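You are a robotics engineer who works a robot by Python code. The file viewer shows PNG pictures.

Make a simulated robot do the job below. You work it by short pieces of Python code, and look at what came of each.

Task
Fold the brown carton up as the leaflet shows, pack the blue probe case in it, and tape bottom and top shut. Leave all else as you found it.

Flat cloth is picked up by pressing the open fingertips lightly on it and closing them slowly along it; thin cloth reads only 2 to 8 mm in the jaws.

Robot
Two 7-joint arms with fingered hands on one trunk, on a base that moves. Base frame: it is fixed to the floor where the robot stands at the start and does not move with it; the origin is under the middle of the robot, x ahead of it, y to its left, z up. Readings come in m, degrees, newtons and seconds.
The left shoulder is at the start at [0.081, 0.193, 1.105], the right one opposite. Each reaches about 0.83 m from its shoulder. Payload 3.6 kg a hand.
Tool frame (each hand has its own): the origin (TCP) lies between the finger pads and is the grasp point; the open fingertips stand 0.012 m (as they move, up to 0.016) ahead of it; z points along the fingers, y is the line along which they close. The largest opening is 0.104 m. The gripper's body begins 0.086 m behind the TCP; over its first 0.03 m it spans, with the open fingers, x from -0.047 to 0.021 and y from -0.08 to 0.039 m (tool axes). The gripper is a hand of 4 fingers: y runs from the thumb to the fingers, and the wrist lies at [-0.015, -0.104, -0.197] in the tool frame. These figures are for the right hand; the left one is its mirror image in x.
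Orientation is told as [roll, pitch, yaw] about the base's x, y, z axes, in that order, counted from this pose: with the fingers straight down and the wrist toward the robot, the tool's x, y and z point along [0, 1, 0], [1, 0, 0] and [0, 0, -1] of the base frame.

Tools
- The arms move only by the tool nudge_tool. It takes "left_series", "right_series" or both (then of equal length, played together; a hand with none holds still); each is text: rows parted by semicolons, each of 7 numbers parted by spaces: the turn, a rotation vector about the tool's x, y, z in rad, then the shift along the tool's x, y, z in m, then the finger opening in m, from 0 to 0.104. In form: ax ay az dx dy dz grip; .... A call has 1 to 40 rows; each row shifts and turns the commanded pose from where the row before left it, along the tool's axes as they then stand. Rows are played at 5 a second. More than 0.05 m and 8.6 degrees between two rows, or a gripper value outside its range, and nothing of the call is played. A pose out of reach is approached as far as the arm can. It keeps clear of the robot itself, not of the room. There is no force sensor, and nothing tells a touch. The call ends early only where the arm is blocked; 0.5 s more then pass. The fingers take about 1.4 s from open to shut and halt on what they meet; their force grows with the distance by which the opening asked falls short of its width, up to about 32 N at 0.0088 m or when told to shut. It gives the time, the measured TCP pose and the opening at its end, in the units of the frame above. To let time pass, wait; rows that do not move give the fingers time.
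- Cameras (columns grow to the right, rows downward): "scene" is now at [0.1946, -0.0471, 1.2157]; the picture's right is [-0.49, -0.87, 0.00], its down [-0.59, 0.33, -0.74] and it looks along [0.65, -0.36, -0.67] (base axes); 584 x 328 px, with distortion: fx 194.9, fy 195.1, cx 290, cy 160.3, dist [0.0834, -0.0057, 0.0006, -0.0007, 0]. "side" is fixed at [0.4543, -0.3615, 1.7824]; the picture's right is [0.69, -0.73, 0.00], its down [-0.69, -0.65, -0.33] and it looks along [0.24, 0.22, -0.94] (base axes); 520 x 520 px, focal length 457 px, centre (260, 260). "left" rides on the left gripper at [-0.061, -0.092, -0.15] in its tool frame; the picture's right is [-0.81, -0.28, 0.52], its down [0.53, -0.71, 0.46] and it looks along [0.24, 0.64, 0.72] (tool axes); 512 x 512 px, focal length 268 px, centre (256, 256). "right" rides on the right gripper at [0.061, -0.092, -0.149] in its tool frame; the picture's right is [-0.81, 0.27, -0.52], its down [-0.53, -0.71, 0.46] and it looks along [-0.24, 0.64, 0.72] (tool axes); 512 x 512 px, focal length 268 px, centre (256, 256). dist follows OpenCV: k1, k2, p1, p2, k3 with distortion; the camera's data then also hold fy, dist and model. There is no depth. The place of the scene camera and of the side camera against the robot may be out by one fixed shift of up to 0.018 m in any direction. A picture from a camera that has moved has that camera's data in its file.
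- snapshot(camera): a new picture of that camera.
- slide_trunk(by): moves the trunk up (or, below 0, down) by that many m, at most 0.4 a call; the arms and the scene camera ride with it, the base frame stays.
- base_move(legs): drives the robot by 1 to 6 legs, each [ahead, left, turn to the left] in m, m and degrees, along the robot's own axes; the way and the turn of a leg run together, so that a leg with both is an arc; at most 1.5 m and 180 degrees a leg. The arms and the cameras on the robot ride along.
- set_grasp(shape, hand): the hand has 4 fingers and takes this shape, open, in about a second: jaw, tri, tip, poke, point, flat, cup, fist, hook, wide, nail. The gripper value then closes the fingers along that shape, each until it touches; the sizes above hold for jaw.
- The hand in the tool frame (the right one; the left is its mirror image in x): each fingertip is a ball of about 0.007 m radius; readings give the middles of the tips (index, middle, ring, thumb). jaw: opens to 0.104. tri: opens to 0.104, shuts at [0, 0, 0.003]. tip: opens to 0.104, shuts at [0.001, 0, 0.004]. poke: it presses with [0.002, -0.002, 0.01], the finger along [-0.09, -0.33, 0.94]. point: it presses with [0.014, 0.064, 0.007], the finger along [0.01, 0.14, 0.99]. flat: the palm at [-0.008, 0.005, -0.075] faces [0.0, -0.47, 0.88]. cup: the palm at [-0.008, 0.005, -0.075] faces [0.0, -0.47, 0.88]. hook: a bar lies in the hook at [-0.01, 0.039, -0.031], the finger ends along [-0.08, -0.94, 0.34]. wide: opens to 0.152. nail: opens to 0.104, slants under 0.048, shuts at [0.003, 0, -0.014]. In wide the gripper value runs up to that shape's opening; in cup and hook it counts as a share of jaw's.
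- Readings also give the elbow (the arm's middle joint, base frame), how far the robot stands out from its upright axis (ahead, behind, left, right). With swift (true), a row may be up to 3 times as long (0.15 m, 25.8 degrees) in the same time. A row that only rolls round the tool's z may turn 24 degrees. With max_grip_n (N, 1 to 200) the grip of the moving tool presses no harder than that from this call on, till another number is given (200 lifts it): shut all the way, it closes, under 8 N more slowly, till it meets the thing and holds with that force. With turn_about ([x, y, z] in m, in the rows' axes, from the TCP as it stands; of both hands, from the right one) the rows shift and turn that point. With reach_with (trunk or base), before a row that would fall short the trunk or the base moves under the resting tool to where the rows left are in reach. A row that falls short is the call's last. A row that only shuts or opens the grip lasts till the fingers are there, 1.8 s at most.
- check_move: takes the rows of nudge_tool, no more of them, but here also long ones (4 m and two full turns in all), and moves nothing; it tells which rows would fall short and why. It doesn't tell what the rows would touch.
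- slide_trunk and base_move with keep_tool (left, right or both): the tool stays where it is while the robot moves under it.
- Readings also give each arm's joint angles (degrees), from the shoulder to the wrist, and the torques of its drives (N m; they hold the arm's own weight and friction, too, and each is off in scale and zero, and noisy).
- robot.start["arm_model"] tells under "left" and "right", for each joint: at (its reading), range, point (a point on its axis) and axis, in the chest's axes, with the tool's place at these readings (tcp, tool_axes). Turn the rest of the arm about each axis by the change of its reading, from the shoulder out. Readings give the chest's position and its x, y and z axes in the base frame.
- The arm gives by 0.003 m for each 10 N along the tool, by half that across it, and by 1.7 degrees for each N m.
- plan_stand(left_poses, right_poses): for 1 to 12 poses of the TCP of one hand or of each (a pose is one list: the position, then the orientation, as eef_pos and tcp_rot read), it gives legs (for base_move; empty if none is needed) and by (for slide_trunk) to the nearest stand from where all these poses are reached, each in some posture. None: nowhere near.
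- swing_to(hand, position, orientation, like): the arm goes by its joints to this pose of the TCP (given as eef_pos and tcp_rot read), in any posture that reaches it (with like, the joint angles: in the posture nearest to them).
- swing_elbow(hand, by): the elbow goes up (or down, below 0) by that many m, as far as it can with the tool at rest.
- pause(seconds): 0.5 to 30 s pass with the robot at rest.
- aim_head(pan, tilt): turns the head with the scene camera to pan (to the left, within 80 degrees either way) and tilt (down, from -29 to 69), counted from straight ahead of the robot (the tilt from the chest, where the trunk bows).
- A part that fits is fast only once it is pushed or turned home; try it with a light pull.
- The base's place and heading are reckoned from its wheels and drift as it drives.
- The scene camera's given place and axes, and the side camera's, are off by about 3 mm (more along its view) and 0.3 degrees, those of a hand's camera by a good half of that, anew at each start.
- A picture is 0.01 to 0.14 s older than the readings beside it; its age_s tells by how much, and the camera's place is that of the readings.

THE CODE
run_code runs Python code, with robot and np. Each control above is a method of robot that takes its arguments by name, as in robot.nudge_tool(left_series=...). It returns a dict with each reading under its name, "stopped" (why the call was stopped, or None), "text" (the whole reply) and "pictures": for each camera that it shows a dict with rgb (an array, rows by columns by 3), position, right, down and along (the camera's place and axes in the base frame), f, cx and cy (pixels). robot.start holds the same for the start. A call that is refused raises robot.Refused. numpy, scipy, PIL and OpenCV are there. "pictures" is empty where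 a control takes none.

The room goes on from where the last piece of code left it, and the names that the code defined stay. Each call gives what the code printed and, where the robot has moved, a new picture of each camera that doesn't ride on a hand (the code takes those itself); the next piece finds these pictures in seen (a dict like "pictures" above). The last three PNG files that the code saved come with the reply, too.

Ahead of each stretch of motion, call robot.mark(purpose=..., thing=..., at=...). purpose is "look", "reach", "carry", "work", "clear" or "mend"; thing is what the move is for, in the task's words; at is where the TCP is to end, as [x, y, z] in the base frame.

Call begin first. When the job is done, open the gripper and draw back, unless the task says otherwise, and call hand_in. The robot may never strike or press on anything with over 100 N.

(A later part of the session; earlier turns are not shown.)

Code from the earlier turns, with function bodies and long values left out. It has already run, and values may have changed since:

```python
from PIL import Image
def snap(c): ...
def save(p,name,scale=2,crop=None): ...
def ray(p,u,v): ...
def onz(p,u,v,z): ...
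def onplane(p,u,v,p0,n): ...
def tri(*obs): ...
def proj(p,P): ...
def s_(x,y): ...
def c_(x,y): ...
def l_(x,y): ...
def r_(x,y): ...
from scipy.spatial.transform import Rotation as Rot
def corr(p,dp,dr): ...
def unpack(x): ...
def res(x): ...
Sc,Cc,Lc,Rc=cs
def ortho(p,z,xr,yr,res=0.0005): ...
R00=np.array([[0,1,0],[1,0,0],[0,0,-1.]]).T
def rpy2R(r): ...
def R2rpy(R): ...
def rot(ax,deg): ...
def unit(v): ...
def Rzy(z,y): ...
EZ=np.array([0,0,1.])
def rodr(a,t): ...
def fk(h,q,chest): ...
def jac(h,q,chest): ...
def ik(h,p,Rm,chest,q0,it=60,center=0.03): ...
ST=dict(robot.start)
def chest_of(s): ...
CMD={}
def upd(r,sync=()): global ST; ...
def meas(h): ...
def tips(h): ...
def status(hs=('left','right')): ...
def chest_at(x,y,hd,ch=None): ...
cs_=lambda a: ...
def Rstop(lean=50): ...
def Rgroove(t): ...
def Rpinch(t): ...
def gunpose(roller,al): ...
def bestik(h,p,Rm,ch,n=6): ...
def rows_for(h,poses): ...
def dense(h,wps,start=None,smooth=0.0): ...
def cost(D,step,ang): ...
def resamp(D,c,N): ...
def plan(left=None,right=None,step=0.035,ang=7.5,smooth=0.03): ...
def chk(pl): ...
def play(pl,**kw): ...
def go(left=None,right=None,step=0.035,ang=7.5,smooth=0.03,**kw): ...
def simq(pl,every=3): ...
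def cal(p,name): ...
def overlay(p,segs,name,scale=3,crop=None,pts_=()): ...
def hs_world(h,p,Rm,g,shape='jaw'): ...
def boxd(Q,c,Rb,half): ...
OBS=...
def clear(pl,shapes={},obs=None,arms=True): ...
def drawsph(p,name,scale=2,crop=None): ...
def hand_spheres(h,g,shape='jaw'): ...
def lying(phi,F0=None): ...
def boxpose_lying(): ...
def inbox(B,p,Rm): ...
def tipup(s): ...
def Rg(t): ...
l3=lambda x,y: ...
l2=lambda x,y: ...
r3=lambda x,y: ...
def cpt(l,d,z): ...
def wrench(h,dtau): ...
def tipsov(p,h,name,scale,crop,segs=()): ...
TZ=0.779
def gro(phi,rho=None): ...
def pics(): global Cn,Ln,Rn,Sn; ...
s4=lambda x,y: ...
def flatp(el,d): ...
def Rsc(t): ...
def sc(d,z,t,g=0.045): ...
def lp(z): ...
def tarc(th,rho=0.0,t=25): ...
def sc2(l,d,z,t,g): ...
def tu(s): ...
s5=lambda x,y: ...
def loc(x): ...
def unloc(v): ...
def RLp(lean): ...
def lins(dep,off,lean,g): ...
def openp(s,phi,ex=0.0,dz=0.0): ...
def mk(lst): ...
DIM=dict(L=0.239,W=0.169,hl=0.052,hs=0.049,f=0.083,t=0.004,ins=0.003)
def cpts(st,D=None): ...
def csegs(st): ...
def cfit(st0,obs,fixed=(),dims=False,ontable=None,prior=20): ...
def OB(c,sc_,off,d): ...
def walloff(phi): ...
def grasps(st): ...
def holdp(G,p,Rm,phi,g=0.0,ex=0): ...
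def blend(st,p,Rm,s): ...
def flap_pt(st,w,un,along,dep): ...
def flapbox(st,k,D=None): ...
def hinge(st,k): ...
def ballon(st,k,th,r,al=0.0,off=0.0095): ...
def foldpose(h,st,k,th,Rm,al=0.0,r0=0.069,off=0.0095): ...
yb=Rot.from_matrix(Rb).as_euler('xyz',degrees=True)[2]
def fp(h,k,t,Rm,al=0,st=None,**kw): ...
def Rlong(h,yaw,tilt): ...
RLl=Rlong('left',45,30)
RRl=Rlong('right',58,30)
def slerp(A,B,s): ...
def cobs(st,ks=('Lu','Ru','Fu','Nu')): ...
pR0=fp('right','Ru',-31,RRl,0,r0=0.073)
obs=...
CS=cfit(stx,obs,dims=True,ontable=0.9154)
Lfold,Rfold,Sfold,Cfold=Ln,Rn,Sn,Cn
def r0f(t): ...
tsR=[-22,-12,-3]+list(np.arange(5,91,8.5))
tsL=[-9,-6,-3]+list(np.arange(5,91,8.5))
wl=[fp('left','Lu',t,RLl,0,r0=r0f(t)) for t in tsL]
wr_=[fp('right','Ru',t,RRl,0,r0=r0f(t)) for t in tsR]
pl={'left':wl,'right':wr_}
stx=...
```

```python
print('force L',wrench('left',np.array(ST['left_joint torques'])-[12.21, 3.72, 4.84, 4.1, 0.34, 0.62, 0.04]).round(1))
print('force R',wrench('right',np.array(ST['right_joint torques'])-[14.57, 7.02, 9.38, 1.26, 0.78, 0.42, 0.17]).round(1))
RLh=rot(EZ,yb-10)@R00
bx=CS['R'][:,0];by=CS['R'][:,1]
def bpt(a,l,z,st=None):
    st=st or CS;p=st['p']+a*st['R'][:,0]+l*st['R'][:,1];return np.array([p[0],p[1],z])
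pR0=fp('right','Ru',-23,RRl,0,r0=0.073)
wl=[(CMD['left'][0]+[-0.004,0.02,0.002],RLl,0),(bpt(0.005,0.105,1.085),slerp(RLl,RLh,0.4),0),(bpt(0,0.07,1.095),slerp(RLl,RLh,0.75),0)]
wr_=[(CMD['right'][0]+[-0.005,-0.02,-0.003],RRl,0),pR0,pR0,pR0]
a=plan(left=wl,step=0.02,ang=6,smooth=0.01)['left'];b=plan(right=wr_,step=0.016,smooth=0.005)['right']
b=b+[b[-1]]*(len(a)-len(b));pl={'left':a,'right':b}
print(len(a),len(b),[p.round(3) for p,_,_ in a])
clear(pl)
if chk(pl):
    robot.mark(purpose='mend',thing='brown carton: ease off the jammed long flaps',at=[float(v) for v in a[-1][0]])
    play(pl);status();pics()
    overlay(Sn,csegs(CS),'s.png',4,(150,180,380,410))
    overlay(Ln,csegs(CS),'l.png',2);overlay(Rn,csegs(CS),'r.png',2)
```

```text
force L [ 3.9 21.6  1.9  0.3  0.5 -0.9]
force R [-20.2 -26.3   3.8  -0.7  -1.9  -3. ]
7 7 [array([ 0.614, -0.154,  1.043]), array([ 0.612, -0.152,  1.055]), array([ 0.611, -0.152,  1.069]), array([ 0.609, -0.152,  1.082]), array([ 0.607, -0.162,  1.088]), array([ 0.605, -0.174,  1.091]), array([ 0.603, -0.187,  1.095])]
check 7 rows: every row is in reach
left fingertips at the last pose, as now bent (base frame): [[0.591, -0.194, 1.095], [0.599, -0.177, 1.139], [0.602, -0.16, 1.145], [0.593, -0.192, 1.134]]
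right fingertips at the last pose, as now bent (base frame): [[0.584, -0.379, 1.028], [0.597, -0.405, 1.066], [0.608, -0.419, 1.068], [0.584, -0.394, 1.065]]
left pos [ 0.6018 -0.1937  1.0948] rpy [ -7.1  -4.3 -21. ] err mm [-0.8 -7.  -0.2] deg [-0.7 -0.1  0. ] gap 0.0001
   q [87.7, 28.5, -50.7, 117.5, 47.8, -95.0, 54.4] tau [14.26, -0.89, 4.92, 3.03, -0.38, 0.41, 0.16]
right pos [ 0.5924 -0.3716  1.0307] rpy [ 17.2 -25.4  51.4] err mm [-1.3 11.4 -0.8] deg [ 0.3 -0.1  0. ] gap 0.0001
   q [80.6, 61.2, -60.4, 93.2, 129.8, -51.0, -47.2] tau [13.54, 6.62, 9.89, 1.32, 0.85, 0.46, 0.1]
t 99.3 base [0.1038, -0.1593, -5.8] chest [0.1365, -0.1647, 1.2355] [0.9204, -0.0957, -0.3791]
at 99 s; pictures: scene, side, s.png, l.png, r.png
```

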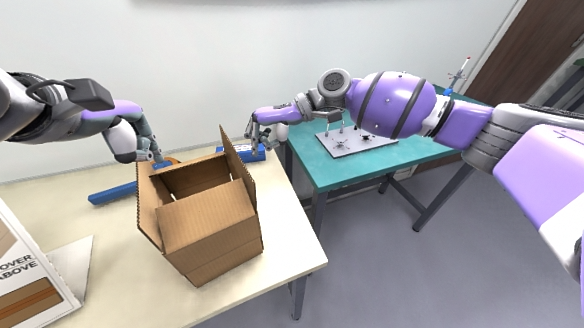

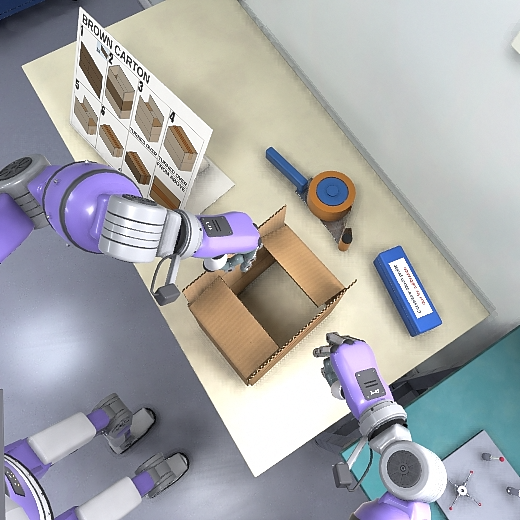

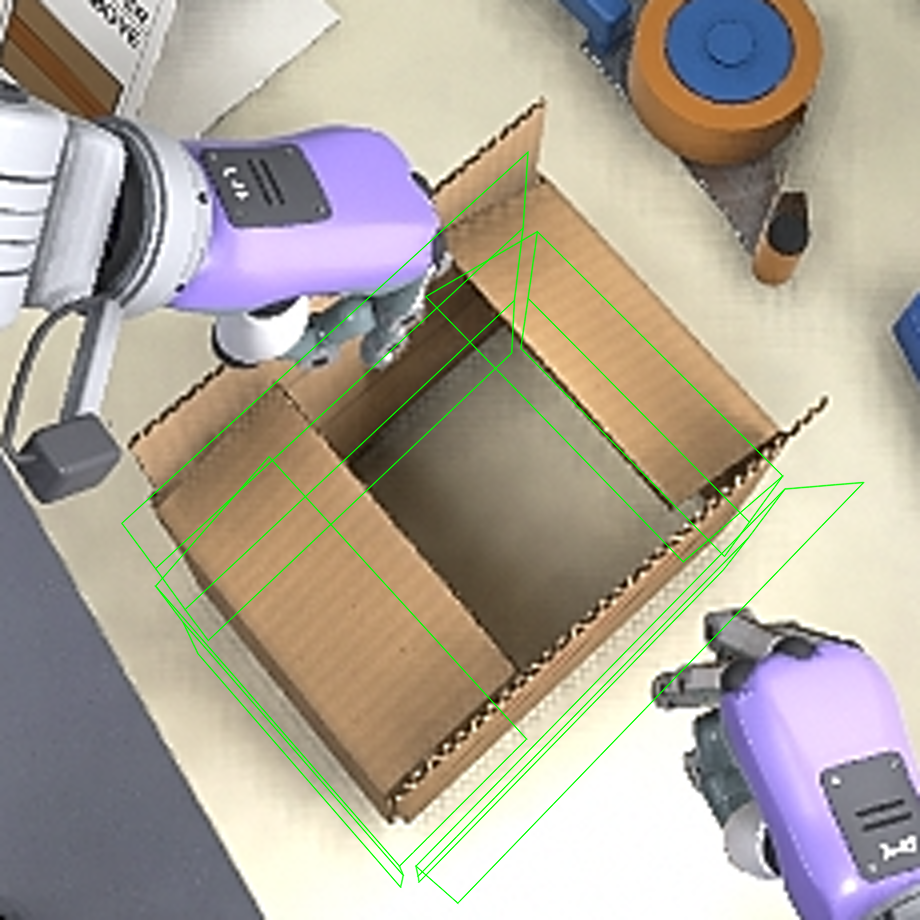

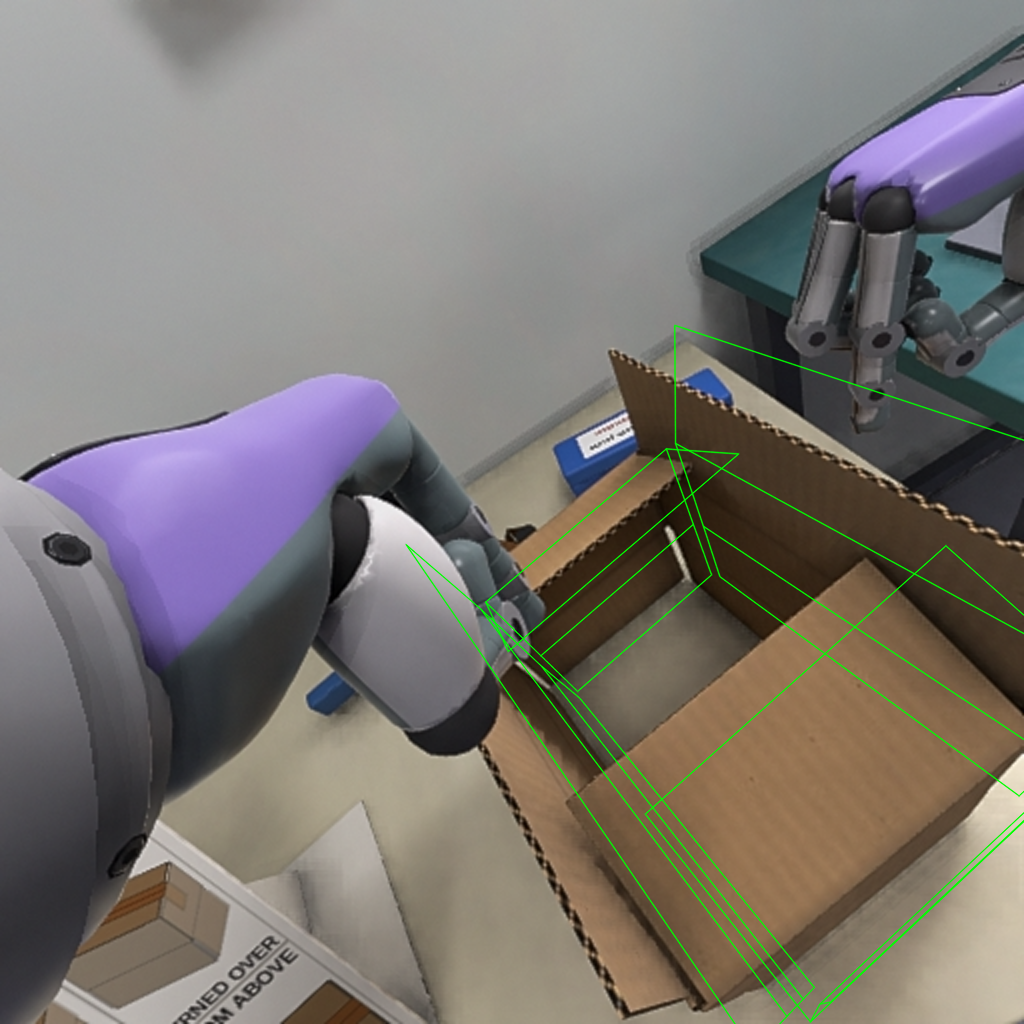

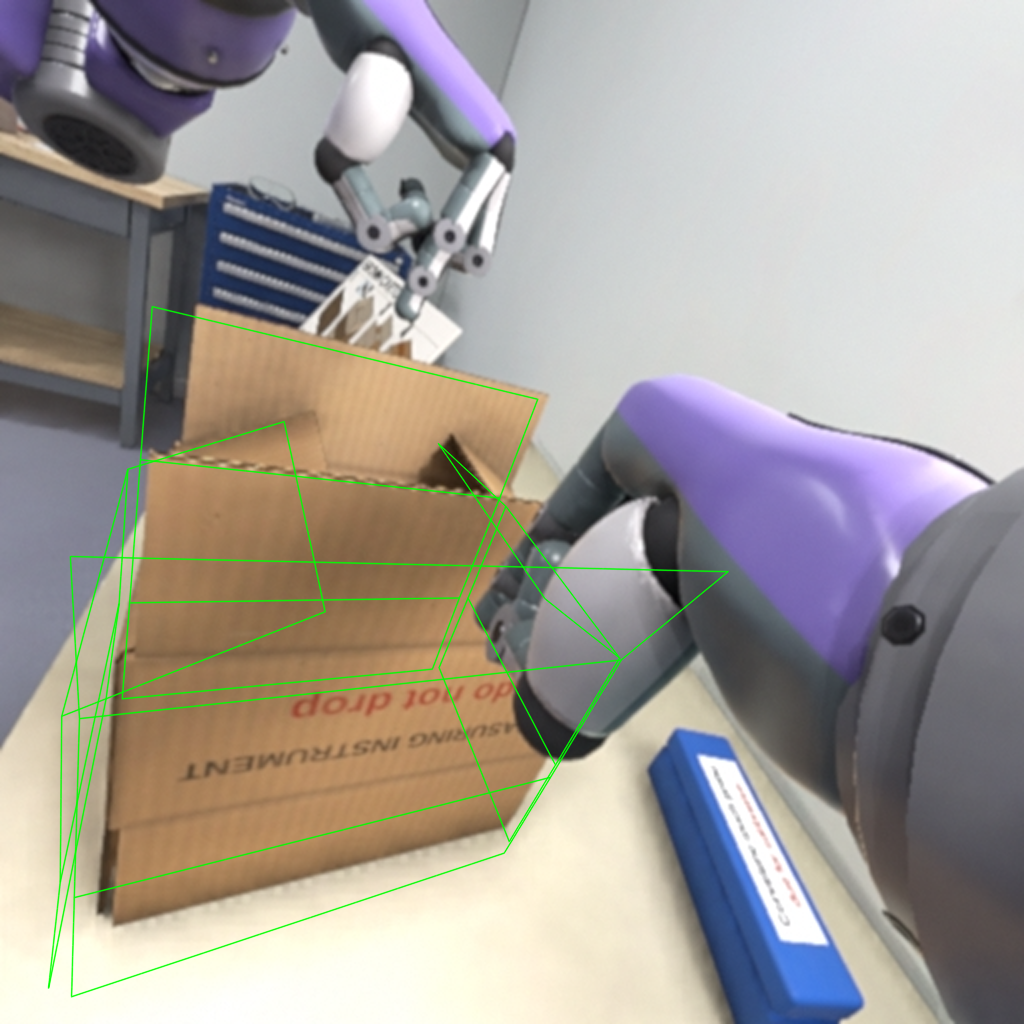

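```python
for h in CMD: CMD[h]=[np.array(ST[h+'_eef_pos']),rpy2R(ST[h+'_tcp_rot']),CMD[h][2]]
DIM.update(f=0.0845,hl=0.0515,hs=0.0474,L=0.2395)
obs=OB(Sn,4,(150,180),dict(Lu0=(544,100),Lu1=(131,443),Ru1=(828,398),Ru0=(388,805),Fu0=(672,508),Nu1=(517,668),Nu0=(283,388),Fuh1=(541,178),Nuh0=(155,510)))\
+OB(Ln,2,(0,0),dict(Ru1=(610,350),Fu0=(690,466),Nu1=(866,559),Nu0=(567,802),Lu1=(622,1016),Nuh0=(703,1008)))\
+OB(Rn,2,(0,0),dict(Lu1=(197,303),Lu0=(549,394),Ru0=(150,454),Nu0=(315,411),Fu1=(452,434),Rd0=(114,924),Rd1=(505,827),Rdh0=(120,828),Ruh0=(134,657)))
CS=cfit(CS,obs,dims=True,ontable=0.9155)
overlay(Ln,csegs(CS),'l.png',2);overlay(Rn,csegs(CS),'r.png',2)
```

```text
p [ 0.6181 -0.2357  0.9143] loc [0.0154 0.026  0.9143] rpy [ 0.   0.2 -4.6] phi 87.4 {'Ru': 4.4, 'Rd': -1.5, 'Fu': -59.0, 'Fd': -0.2, 'Lu': -1.0, 'Ld': -1.8, 'Nu': -60.1, 'Nd': 2.6}
res px [('Lu1', 2.1), ('Ru0', 4.7), ('Nu0', 2.8), ('Ru1', 1.7), ('Fu0', 1.7), ('Lu1', 2.3), ('Nuh0', 3.3), ('Lu1', 2.5), ('Lu0', 1.9), ('Ru0', 2.2), ('Nu0', 2.3), ('Ruh0', 1.6)] rms 1.93 lowest 0.7759
{'L': np.float64(0.24072446333841022), 'W': np.float64(0.1699320039778284), 'hl': np.float64(0.051798437598664565), 'hs': np.float64(0.048343769054845366), 'f': np.float64(0.08611573055307978), 't': 0.004, 'ins': 0.003}
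at 99 s; pictures: l.png, r.png
```

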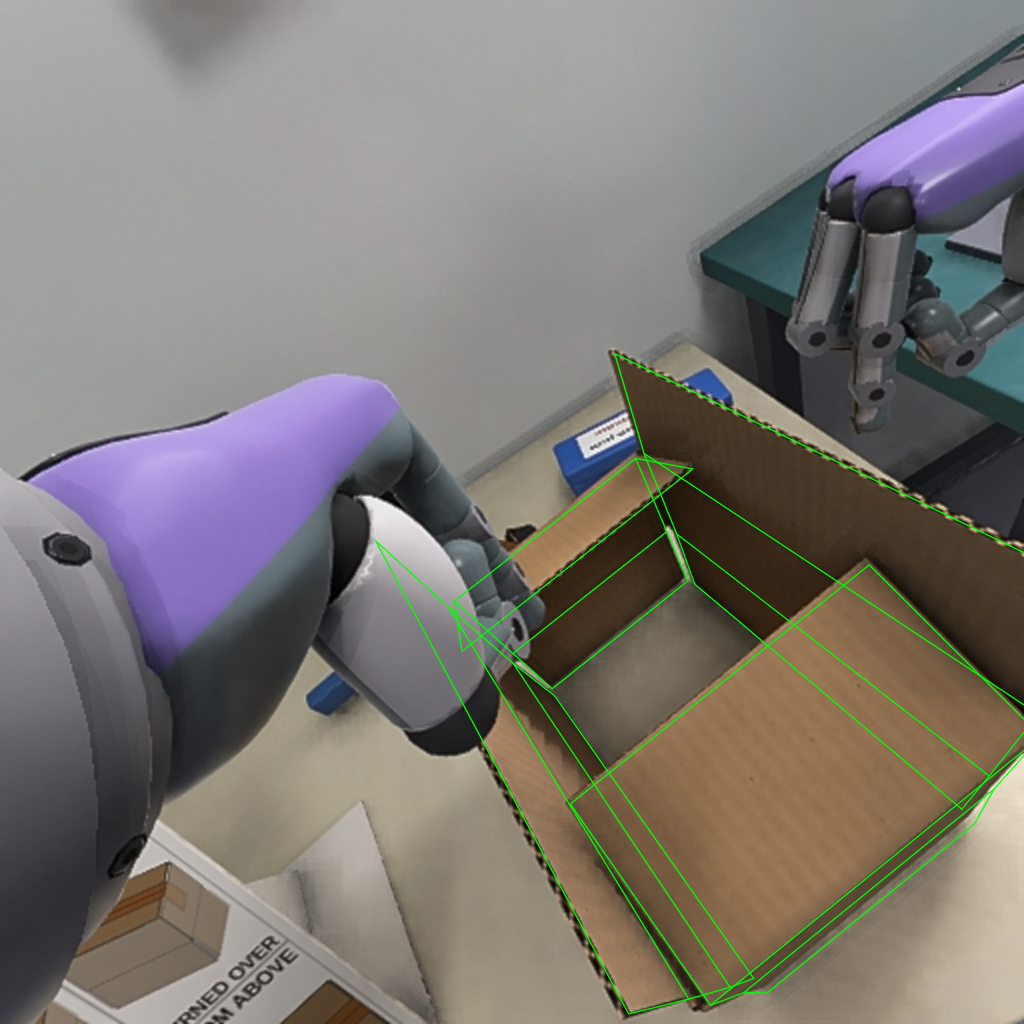

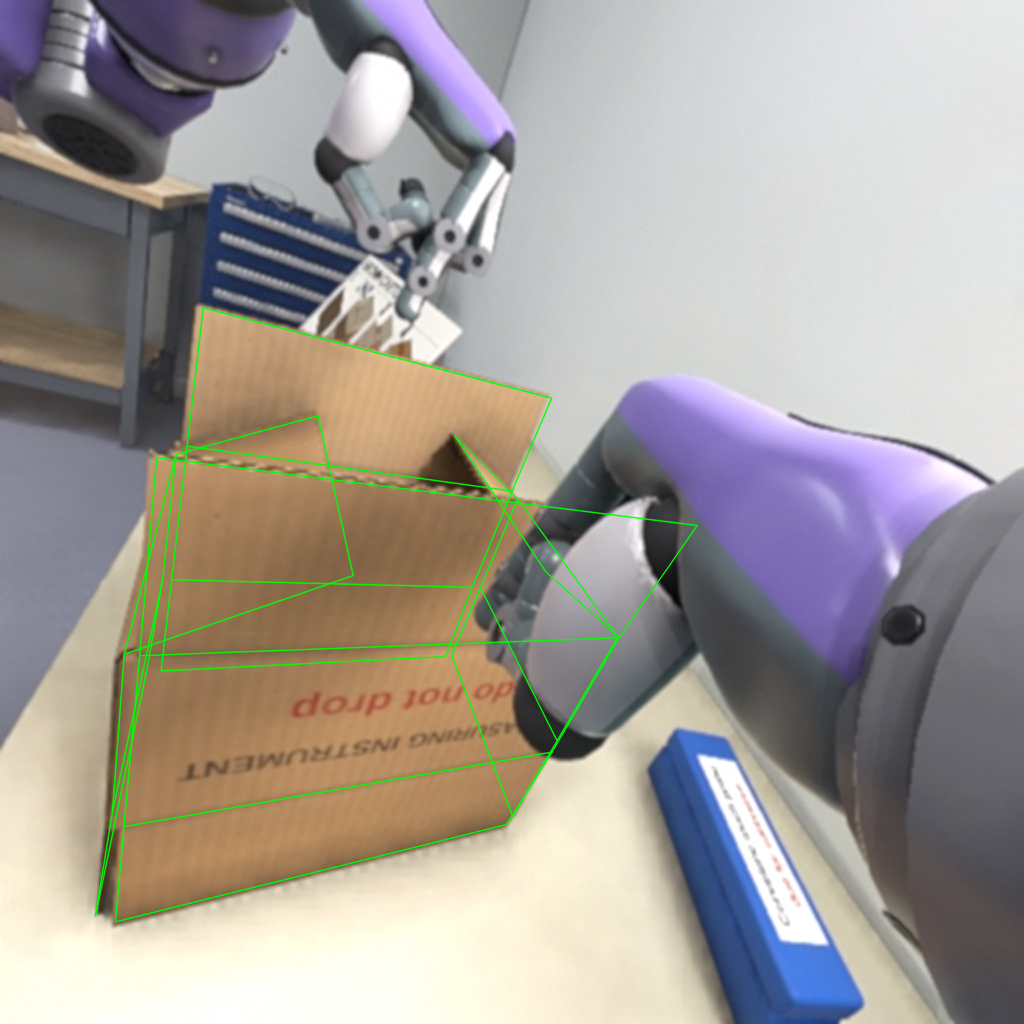

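```python
save(Lc,'a.png',6,(210,60,400,205));save(Rc,'b.png',7,(100,0,260,120))
ims=[ortho(p,0.836,(0.82,1.02),(-0.30,0.07),0.0004) for p in (Sfold,Lc)]
Image.fromarray(np.vstack(ims)).save('c.png')
```

```text
at 99 s; pictures: a.png, b.png, c.png
```

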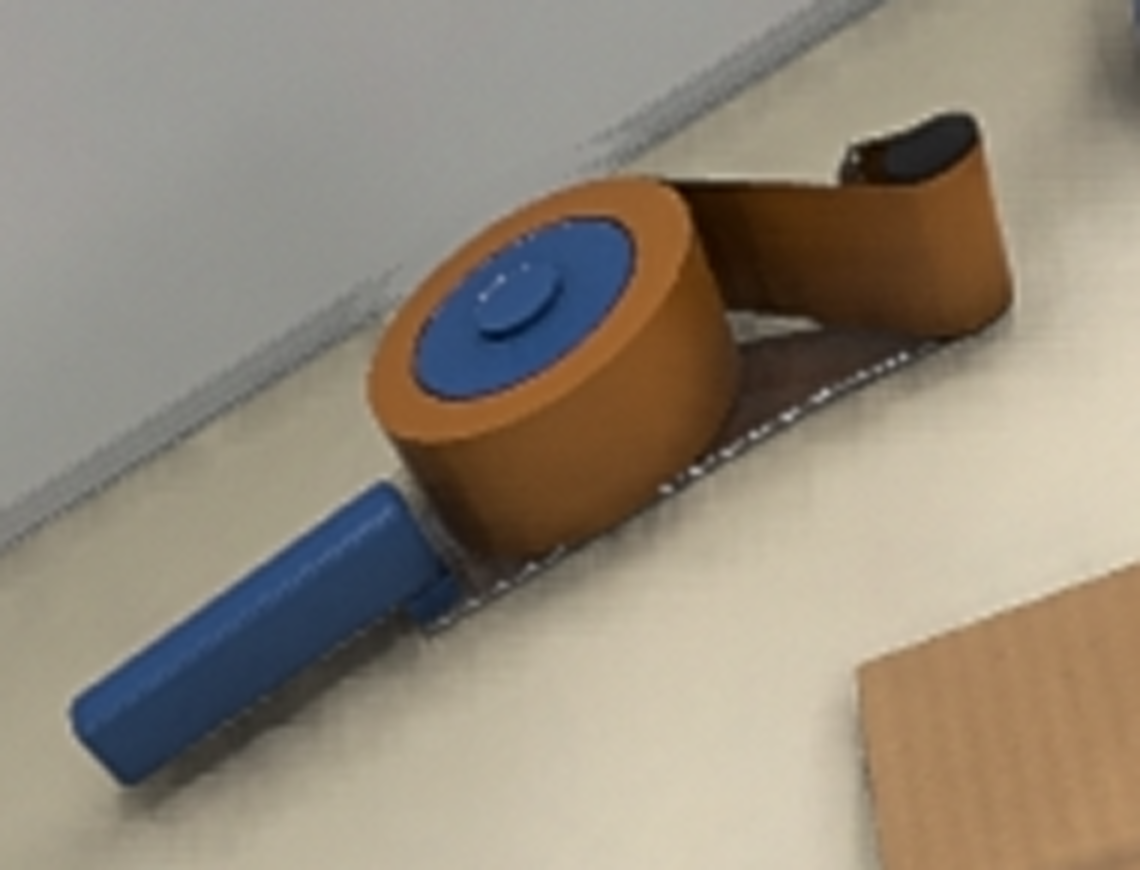

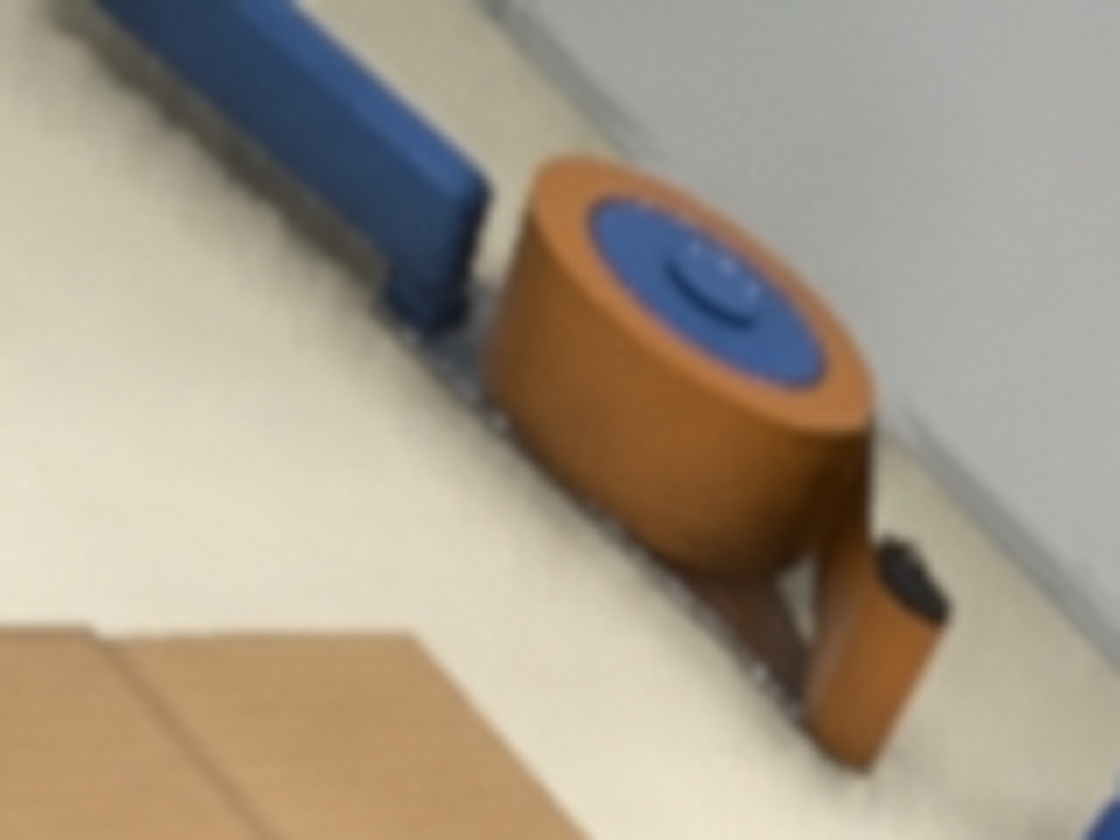

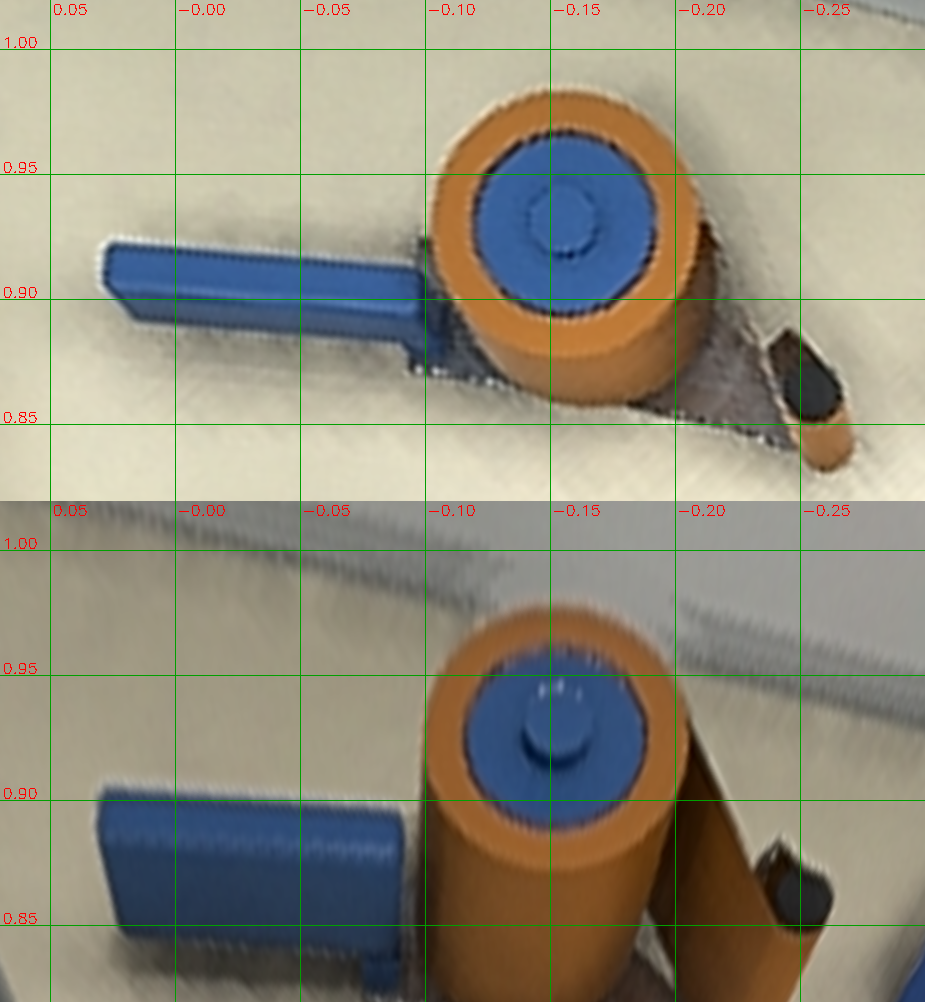

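```python
print(robot.start['chest position'],robot.start['chest axes'],robot.start['stands out'])
G0=dict(p=np.array([0.861,-0.256,0.809]),R=np.stack([rot(EZ,-5)@[0,1,0],rot(EZ,-5)@[1,0,0],-EZ],1)) # origin roller centre mid-width; axes h,b,z(toward plate)
GT=np.array([0.205,0.0345,0.0])
pg=G0['p']+G0['R']@GT;Rg=G0['R'];print(pg,R2rpy(Rg))
def boxobs(st,top=1.03): return (np.array([st['p'][0],st['p'][1],(TZ+top)/2]),st['R'],np.array([0.122,0.087,(top-TZ)/2]))
def armsph(pt): 
    c=np.vstack([np.linspace(pt[5],pt[3],7),np.linspace(pt[3],pt[1],5)[1:]]);return c,np.array([0.055,0.05,0.06,0.06,0.055,0.055,0.06]+[0.06]*4)
for dz in (0,-0.06,-0.12):
  for x,y,hd in ((0.18,-0.06,0),(0.22,-0.06,0),(0.22,0.0,-6),(0.25,-0.06,0),(0.25,0.05,-6),(0.22,-0.12,10),(0.2,-0.16,20)):
    ch=chest_at(x,y,hd);ch=(ch[0],ch[1]+[0,0,dz])
    q,e,m,pt=ik('right',pg,Rg,ch,np.array([60,30,-50,60,50,-40,30.]),60)
    c,r=armsph(pt)
    print(dz,x,y,hd,'e %.3f m %.0f'%(e,m),np.round(q),'el',pt[3].round(2),'box97 %.3f box103 %.3f'%((boxd(c,*boxobs(CS,0.97))-r).min(),(boxd(c,*boxobs(CS,1.03))-r).min()))
```

```text
[0.0639, -0.0004, 1.116] [[0.8447, 0.0, -0.5352], [0.0, 1.0, 0.0], [0.5352, 0.0, 0.8447]] [0.608, 0.277, 0.3, 0.488]
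[ 0.9132 -0.0548  0.809 ] [ 0.  0. -5.]
0 0.18 -0.06 0 e 0.057 m 0 [ 90. -18. -78.   2.  46. -34.  40.] el [ 0.51 -0.13  1.12] box97 0.045 box103 0.006
0 0.22 -0.06 0 e 0.003 m 9 [ 89. -13. -81.  11.  43. -41.  48.] el [ 0.55 -0.15  1.11] box97 0.037 box103 -0.005
0 0.22 0.0 -6 e 0.007 m 9 [ 89. -13. -82.  11.  48. -38.  40.] el [ 0.54 -0.13  1.11] box97 0.043 box103 0.006
0 0.25 -0.06 0 e 0.000 m 23 [ 80.  -0. -67.  43.  21. -57.  57.] el [ 0.58 -0.22  1.07] box97 0.010 box103 -0.045
0 0.25 0.05 -6 e 0.000 m 29 [ 78.   6. -64.  48.  26. -53.  46.] el [ 0.55 -0.18  1.07] box97 0.013 box103 -0.038
0 0.22 -0.12 10 e 0.000 m 22 [ 83.  -1. -63.  30.  21. -53.  58.] el [ 0.58 -0.22  1.09] box97 0.018 box103 -0.037
0 0.2 -0.16 20 e 0.000 m 27 [ 83.   4. -58.  29.  19. -54.  60.] el [ 0.58 -0.22  1.09] box97 0.017 box103 -0.038
-0.06 0.18 -0.06 0 e 0.023 m 7 [ 95. -13. -84.   9.  53. -43.  42.] el [ 0.52 -0.15  1.09] box97 0.027 box103 -0.017
-0.06 0.22 -0.06 0 e 0.000 m 21 [ 88.  -2. -67.  38.  29. -58.  52.] el [ 0.57 -0.21  1.05] box97 0.001 box103 -0.049
-0.06 0.22 0.0 -6 e 0.000 m 20 [ 89.  -3. -68.  35.  32. -55.  44.] el [ 0.55 -0.18  1.05] box97 0.009 box103 -0.043
-0.06 0.25 -0.06 0 e 0.000 m 27 [ 84.   4. -68.  55.  25. -66.  57.] el [ 0.59 -0.25  1.03] box97 -0.012 box103 -0.063
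-0.06 0.25 0.05 -6 e 0.000 m 34 [ 82.  11. -64.  59.  29. -62.  47.] el [ 0.56 -0.21  1.02] box97 -0.010 box103 -0.066
-0.06 0.22 -0.12 10 e 0.000 m 28 [ 85.   5. -64.  46.  24. -65.  59.] el [ 0.59 -0.25  1.04] box97 -0.007 box103 -0.060
-0.06 0.2 -0.16 20 e 0.000 m 34 [ 84.  11. -59.  46.  22. -66.  60.] el [ 0.6  -0.26  1.04] box97 -0.008 box103 -0.063
-0.12 0.18 -0.06 0 e 0.008 m 9 [101. -13. -81.  11.  54. -50.  39.] el [ 0.53 -0.15  1.06] box97 0.015 box103 -0.037
-0.12 0.22 -0.06 0 e 0.000 m 25 [ 93.   2. -68.  48.  33. -67.  53.] el [ 0.58 -0.23  1.01] box97 -0.019 box103 -0.077
-0.12 0.22 0.0 -6 e 0.000 m 24 [ 93.   1. -68.  46.  36. -63.  46.] el [ 0.56 -0.2   1.02] box97 -0.014 box103 -0.074
-0.12 0.25 -0.06 0 e 0.000 m 30 [ 90.   7. -69.  62.  31. -73.  58.] el [ 0.6  -0.26  1.  ] box97 -0.030 box103 -0.090
-0.12 0.25 0.05 -6 e 0.000 m 37 [ 88.  14. -66.  65.  35. -69.  48.] el [ 0.57 -0.22  0.99] box97 -0.036 box103 -0.096
-0.12 0.22 -0.12 10 e 0.000 m 31 [ 91.   8. -66.  54.  29. -73.  59.] el [ 0.6  -0.27  1.  ] box97 -0.026 box103 -0.086
-0.12 0.2 -0.16 20 e 0.000 m 38 [ 89.  15. -61.  54.  27. -74.  61.] el [ 0.61 -0.27  1.  ] box97 -0.028 box103 -0.088
at 99 s; pictures: none, as the robot has not moved
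```

```python
RR_=0.0115
def gunfr(roller,al,st=None):
    st=st or CS;X=-st['R'][:,0].copy();X[2]=0;X=unit(X);c,s=cs_(al);h=c*X+s*EZ;b=-s*X+c*EZ
    return np.array(roller),np.stack([h,b,np.cross(h,b)],1)
def guntcp(roller,al,st=None):
    p,Rm=gunfr(roller,al,st);return p+Rm@GT,Rm
def tapekeys(st,top,a0=105,a1=30,a2=55):
    e=0.122+RR_
    return [(bpt(e,0,top-0.052,st),a0),(bpt(e,0,top,st),a0),(bpt(0.12,0,top+RR_,st),a0-3),(bpt(0,0,top+RR_,st),85),(bpt(-0.12,0,top+RR_,st),40),(bpt(-e,0,top,st),35),(bpt(-e,0,top-0.055,st),a1),(bpt(-e,0,top-0.055,st),a2)]
def segd(c,a,b):
    t=np.clip((c-a)@(b-a)/((b-a)@(b-a)),0,1);return np.linalg.norm(c-(a+t[...,None]*(b-a)),axis=-1)
def torsod(c,ch):
    return segd(np.atleast_2d(c),ch[1]+ch[0]@[0,0,0.05],ch[1]+ch[0]@[0,0,-0.42])
def evalstand(x,y,hd,dz,keys,st,verbose=False):
    ch=chest_at(x,y,hd);ch=(ch[0],ch[1]+[0,0,dz]);q=np.array([92.,45,-80,100,95,-58,-34]);E=[];M=[];D=[]
    for ro,al in keys:
        p,Rm=guntcp(ro,al,st);q,e,m,pt=ik('right',p,Rm,ch,q,40);E.append(e);M.append(m)
        he=p+Rm@[0.09,0,0];D.append(min(torsod(he,ch)[0],torsod(pt[5],ch)[0]-0.04))
        if verbose:print(al,p.round(3),'e %.3f m %.0f'%(e,m),q.round(),'el',pt[3].round(2),'wr',pt[5].round(2),'torso %.2f'%D[-1])
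    return max(E),min(M),min(D)
keys=tapekeys(CS,0.970);out=[]
for dz in (0,-0.08):
 for hd in (-30,-15,0):
  for x in (0.10,0.14,0.18,0.22):
    for y in (-0.16,-0.08,0,0.08):
        out.append((evalstand(x,y,hd,dz,keys,CS),(x,y,hd,dz)))
for o in sorted([o for o in out if o[0][0]<0.003],key=lambda o:-o[0][2])[:25]:print(np.round(o[0],3),o[1])
```

```text
[0.    7.099 0.296] (0.18, 0.08, 0, 0)
[0.   9.08 0.29] (0.18, 0.08, 0, -0.08)
[0.    4.095 0.29 ] (0.22, 0.08, 0, 0)
[0.    3.302 0.287] (0.22, 0.08, 0, -0.08)
[0.    8.586 0.284] (0.22, 0.08, -15, 0)
[ 0.    10.961  0.275] (0.22, 0.08, -15, -0.08)
[ 0.    11.497  0.233] (0.14, 0, 0, 0)
[0.    2.832 0.221] (0.14, 0, 0, -0.08)
[0.    9.271 0.219] (0.18, 0, 0, 0)
[ 0.    11.006  0.212] (0.18, 0, -15, 0)
[0.    0.333 0.211] (0.18, 0, 0, -0.08)
[0.    8.225 0.21 ] (0.22, 0, 0, 0)
[0.    8.415 0.205] (0.22, 0, -15, 0)
[0.    2.284 0.198] (0.18, 0, -15, -0.08)
[0.   4.17 0.19] (0.1, -0.08, 0, 0)
[0.    4.254 0.182] (0.22, 0, -30, -0.08)
[0.    0.365 0.165] (0.14, -0.08, 0, 0)
[0.    4.563 0.159] (0.14, -0.08, -15, 0)
[0.    0.387 0.139] (0.18, -0.08, -15, 0)
[0.    2.075 0.122] (0.22, -0.08, -30, 0)
[0.    0.5   0.078] (0.18, -0.16, -30, 0)
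at 99 s; pictures: none, as the robot has not moved
```

```python
for a in ((0.2,0.03,-10,0),(0.14,0,0,0),(0.22,0.05,-15,-0.08),(0.06,-0.1,-6,0)):
    print(a);evalstand(*a,keys,CS,True)
```

```text
(0.2, 0.03, -10, 0)
105 [ 0.837 -0.254  1.107] e 0.000 m 45 [ 78.  27. -18.  47. 107. -68.  27.] el [ 0.45 -0.35  1.09] wr [ 0.72 -0.44  1.12] torso 0.63
105 [ 0.837 -0.254  1.159] e 0.000 m 43 [ 81.  26. -11.  51.  98. -72.  35.] el [ 0.45 -0.34  1.1 ] wr [ 0.72 -0.44  1.17] torso 0.62
102 [ 0.814 -0.252  1.175] e 0.000 m 43 [ 75.  27.  -7.  62.  97. -72.  39.] el [ 0.44 -0.35  1.08] wr [ 0.69 -0.44  1.18] torso 0.60
85 [ 0.635 -0.237  1.189] e 0.000 m 34 [ 40.  32.  16. 110. 105. -68.  41.] el [ 0.3  -0.36  0.99] wr [ 0.52 -0.43  1.16] torso 0.45
40 [ 0.364 -0.215  1.14 ] e 0.000 m 14 [  8.   1.  56. 130. 142. -96.  -4.] el [ 0.16 -0.19  0.92] wr [ 0.29 -0.41  1.05] torso 0.24
35 [ 0.337 -0.213  1.116] e 0.000 m 16 [ -0.   1.  54. 127. 147. -99. -16.] el [ 0.12 -0.18  0.93] wr [ 0.27 -0.41  1.02] torso 0.24
30 [ 0.325 -0.212  1.047] e 0.000 m 13 [ -12.    8.   41.  116.  150. -102.  -43.] el [ 0.06 -0.2   0.96] wr [ 0.27 -0.41  0.95] torso 0.25
55 [ 0.396 -0.218  1.103] e 0.000 m 17 [  2.   4.  49. 127. 133. -91.  -1.] el [ 0.13 -0.2   0.93] wr [ 0.3  -0.41  1.03] torso 0.27
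(0.14, 0, 0, 0)
105 [ 0.837 -0.254  1.107] e 0.000 m 36 [ 81.  31. -14.  38. 105. -67.  23.] el [ 0.44 -0.35  1.11] wr [ 0.72 -0.44  1.12] torso 0.66
105 [ 0.837 -0.254  1.159] e 0.000 m 42 [ 83.  30.  -6.  44.  95. -71.  32.] el [ 0.45 -0.34  1.12] wr [ 0.72 -0.44  1.17] torso 0.65
102 [ 0.814 -0.252  1.175] e 0.000 m 44 [ 76.  31.  -2.  57.  94. -71.  37.] el [ 0.43 -0.35  1.09] wr [ 0.69 -0.44  1.18] torso 0.63
85 [ 0.635 -0.237  1.189] e 0.000 m 36 [ 38.  33.  22. 108. 101. -65.  42.] el [ 0.29 -0.37  0.99] wr [ 0.52 -0.43  1.16] torso 0.49
40 [ 0.364 -0.215  1.14 ] e 0.000 m 11 [  9.  -4.  60. 133. 136. -93.  -5.] el [ 0.14 -0.2   0.92] wr [ 0.29 -0.41  1.05] torso 0.24
35 [ 0.337 -0.213  1.116] e 0.000 m 14 [  2.  -5.  58. 130. 142. -96. -17.] el [ 0.1  -0.19  0.93] wr [ 0.27 -0.41  1.02] torso 0.23
30 [ 0.325 -0.212  1.047] e 0.000 m 16 [ -9.   0.  46. 118. 145. -99. -43.] el [ 0.05 -0.21  0.95] wr [ 0.27 -0.41  0.95] torso 0.24
55 [ 0.396 -0.218  1.103] e 0.000 m 15 [ -2.   5.  49. 129. 132. -82.  -7.] el [ 0.09 -0.24  0.94] wr [ 0.3  -0.41  1.03] torso 0.28
(0.22, 0.05, -15, -0.08)
105 [ 0.837 -0.254  1.107] e 0.000 m 44 [ 87.  27. -24.  49. 108. -71.  35.] el [ 0.45 -0.34  1.05] wr [ 0.72 -0.44  1.12] torso 0.61
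105 [ 0.837 -0.254  1.159] e 0.000 m 40 [ 91.  24. -17.  49.  99. -75.  41.] el [ 0.47 -0.34  1.07] wr [ 0.72 -0.44  1.17] torso 0.61
102 [ 0.814 -0.252  1.175] e 0.000 m 40 [ 87.  26. -13.  60.  99. -75.  45.] el [ 0.45 -0.35  1.05] wr [ 0.69 -0.44  1.18] torso 0.59
85 [ 0.635 -0.237  1.189] e 0.000 m 36 [ 54.  36.  10. 108. 107. -69.  52.] el [ 0.33 -0.37  0.95] wr [ 0.52 -0.43  1.16] torso 0.45
40 [ 0.364 -0.215  1.14 ] e 0.000 m 9 [ 29.   4.  62. 135. 140. -94.  24.] el [ 0.26 -0.21  0.84] wr [ 0.29 -0.41  1.05] torso 0.25
35 [ 0.337 -0.213  1.116] e 0.000 m 10 [ 23.   1.  64. 134. 147. -97.  15.] el [ 0.23 -0.19  0.84] wr [ 0.27 -0.41  1.02] torso 0.25
30 [ 0.325 -0.212  1.047] e 0.000 m 12 [   4.    3.   54.  126.  152. -101.  -14.] el [ 0.14 -0.17  0.85] wr [ 0.27 -0.41  0.95] torso 0.25
55 [ 0.396 -0.218  1.103] e 0.000 m 11 [ 18.   8.  55. 133. 134. -91.  22.] el [ 0.2  -0.21  0.84] wr [ 0.3  -0.41  1.03] torso 0.26
(0.06, -0.1, -6, 0)
105 [ 0.837 -0.254  1.107] e 0.050 m 0 [102.   6. -29.   2. 115. -58.   6.] el [ 0.41 -0.35  1.2 ] wr [ 0.68 -0.42  1.13] torso 0.62
105 [ 0.837 -0.254  1.159] e 0.064 m 0 [108.   6. -19.   2. 102. -59.  10.] el [ 0.41 -0.35  1.23] wr [ 0.69 -0.42  1.19] torso 0.61
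102 [ 0.814 -0.252  1.175] e 0.012 m 9 [103.   8.  -8.  11.  91. -61.  15.] el [ 0.4  -0.37  1.2 ] wr [ 0.68 -0.44  1.18] torso 0.62
85 [ 0.635 -0.237  1.189] e 0.000 m 44 [ 57.  21.  -5.  97.  87. -55.  43.] el [ 0.27 -0.43  1.  ] wr [ 0.52 -0.43  1.16] torso 0.48
40 [ 0.364 -0.215  1.14 ] e 0.000 m 10 [  7.   8.  16. 134. 120. -62. -21.] el [ 0.04 -0.34  0.92] wr [ 0.29 -0.41  1.05] torso 0.22
35 [ 0.337 -0.213  1.116] e 0.000 m 11 [  1.   6.  17. 133. 126. -67. -33.] el [ 0.01 -0.33  0.93] wr [ 0.27 -0.41  1.02] torso 0.21
30 [ 0.325 -0.212  1.047] e 0.000 m 23 [ -2.   5.  15. 121. 131. -77. -52.] el [-0.01 -0.32  0.93] wr [ 0.27 -0.41  0.95] torso 0.22
55 [ 0.396 -0.218  1.103] e 0.000 m 14 [  7.  12.  13. 130. 114. -57. -10.] el [ 0.04 -0.36  0.93] wr [ 0.3  -0.41  1.03] torso 0.27
at 99 s; pictures: none, as the robot has not moved
```

```python
yb=float(Rot.from_matrix(CS['R']).as_euler('xyz',degrees=True)[2]);bx=CS['R'][:,0];by=CS['R'][:,1]
# mid-line of the top (the section is a slight parallelogram)
q_=cpts(CS);print({k:((q_[k]-CS['p'])@CS['R']).round(4) for k in('Lu0','Lu1','Ru0','Ru1','Fu0','Fu1','Nu0','Nu1')})
RLh=rot(EZ,yb-10)@R00;RRl=Rlong('right',58,30)
robot.mark(purpose='reach',thing='brown carton: short bottom flaps',at=[float(v) for v in bpt(0.001,0.032,1.02)])
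upd(robot.set_grasp(shape='jaw',hand='left'));CMD['left'][2]=0.104
pR0=fp('right','Ru',-16,RRl,0,r0=0.073)
wl=[(bpt(0.001,0.033,1.07),RLh,0.104),(bpt(0.001,0.032,1.022),RLh,0.104)]
pl=plan(wl,[pR0],step=0.02,ang=5,smooth=0.01)
clear(pl,obs=dict(OBS,**cobs(CS)))
if chk(pl):
    play(pl);status();pics()
    tipsov(Sn,'left','s.png',4,(150,180,380,410),csegs(CS))
    overlay(Ln,csegs(CS),'l.png',2);overlay(Rn,csegs(CS),'r.png',2)
    print((tips('left')-CS['p'])@CS['R'])
```

```text
{'Lu0': array([0.1207, 0.085 , 0.136 ]), 'Lu1': array([-0.1128,  0.085 ,  0.136 ]), 'Ru0': array([-0.1207, -0.0929,  0.1357]), 'Ru1': array([ 0.1128, -0.0929,  0.1357]), 'Fu0': array([ 0.0457, -0.0782,  0.091 ]), 'Fu1': array([0.0532, 0.0847, 0.091 ]), 'Nu0': array([-0.0448,  0.0781,  0.0895]), 'Nu1': array([-0.0523, -0.0847,  0.0895])}
  clear ('left', 'Lu') 0.023 row 4 sphere 12
  clear ('left', 'Fu') 0.006 row 4 sphere 0
  clear ('left', 'Nu') 0.010 row 4 sphere 15
  clear ('right', 'Ru') 0.010 row 4 sphere 1
  clear ('right', 'Fu') 0.059 row 4 sphere 0
  clear ('right', 'Nu') 0.058 row 2 sphere 0
check 5 rows: every row is in reach
left fingertips at the last pose, as now bent (base frame): [[0.671, -0.223, 1.017], [0.679, -0.208, 1.017], [0.684, -0.193, 1.02], [0.563, -0.189, 1.019]]
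right fingertips at the last pose, as now bent (base frame): [[0.607, -0.352, 1.032], [0.611, -0.386, 1.07], [0.622, -0.401, 1.072], [0.6, -0.375, 1.069]]
left pos [ 0.6211 -0.2047  1.0215] rpy [  0.1   0.2 -14.5] err mm [-0.6 -0.8 -0.5] deg [0.1 0.2 0.1] gap 0.1031
   q [85.7, 23.1, -60.1, 108.9, 37.5, -96.6, 57.3] tau [14.61, 0.11, 5.62, 3.95, -0.35, 0.36, 0.05]
right pos [ 0.6077 -0.3556  1.0332] rpy [ 17.3 -24.8  49.3] err mm [ 0.2 -1.9 -1.2] deg [-0.1  0.4 -0. ] gap 0.0001
   q [84.3, 58.9, -64.3, 92.9, 127.4, -47.6, -42.8] tau [14.12, 6.07, 10.14, 1.27, 0.8, 0.56, 0.06]
t 101.9 base [0.1039, -0.1593, -5.8] chest [0.1365, -0.1652, 1.2356] [0.9204, -0.0956, -0.379]
[[ 0.0521  0.0163  0.1036]
 [ 0.06    0.0328  0.1036]
 [ 0.0634  0.0477  0.107 ]
 [-0.0593  0.0416  0.1053]]
at 102 s; pictures: scene, side, s.png, l.png, r.png
```

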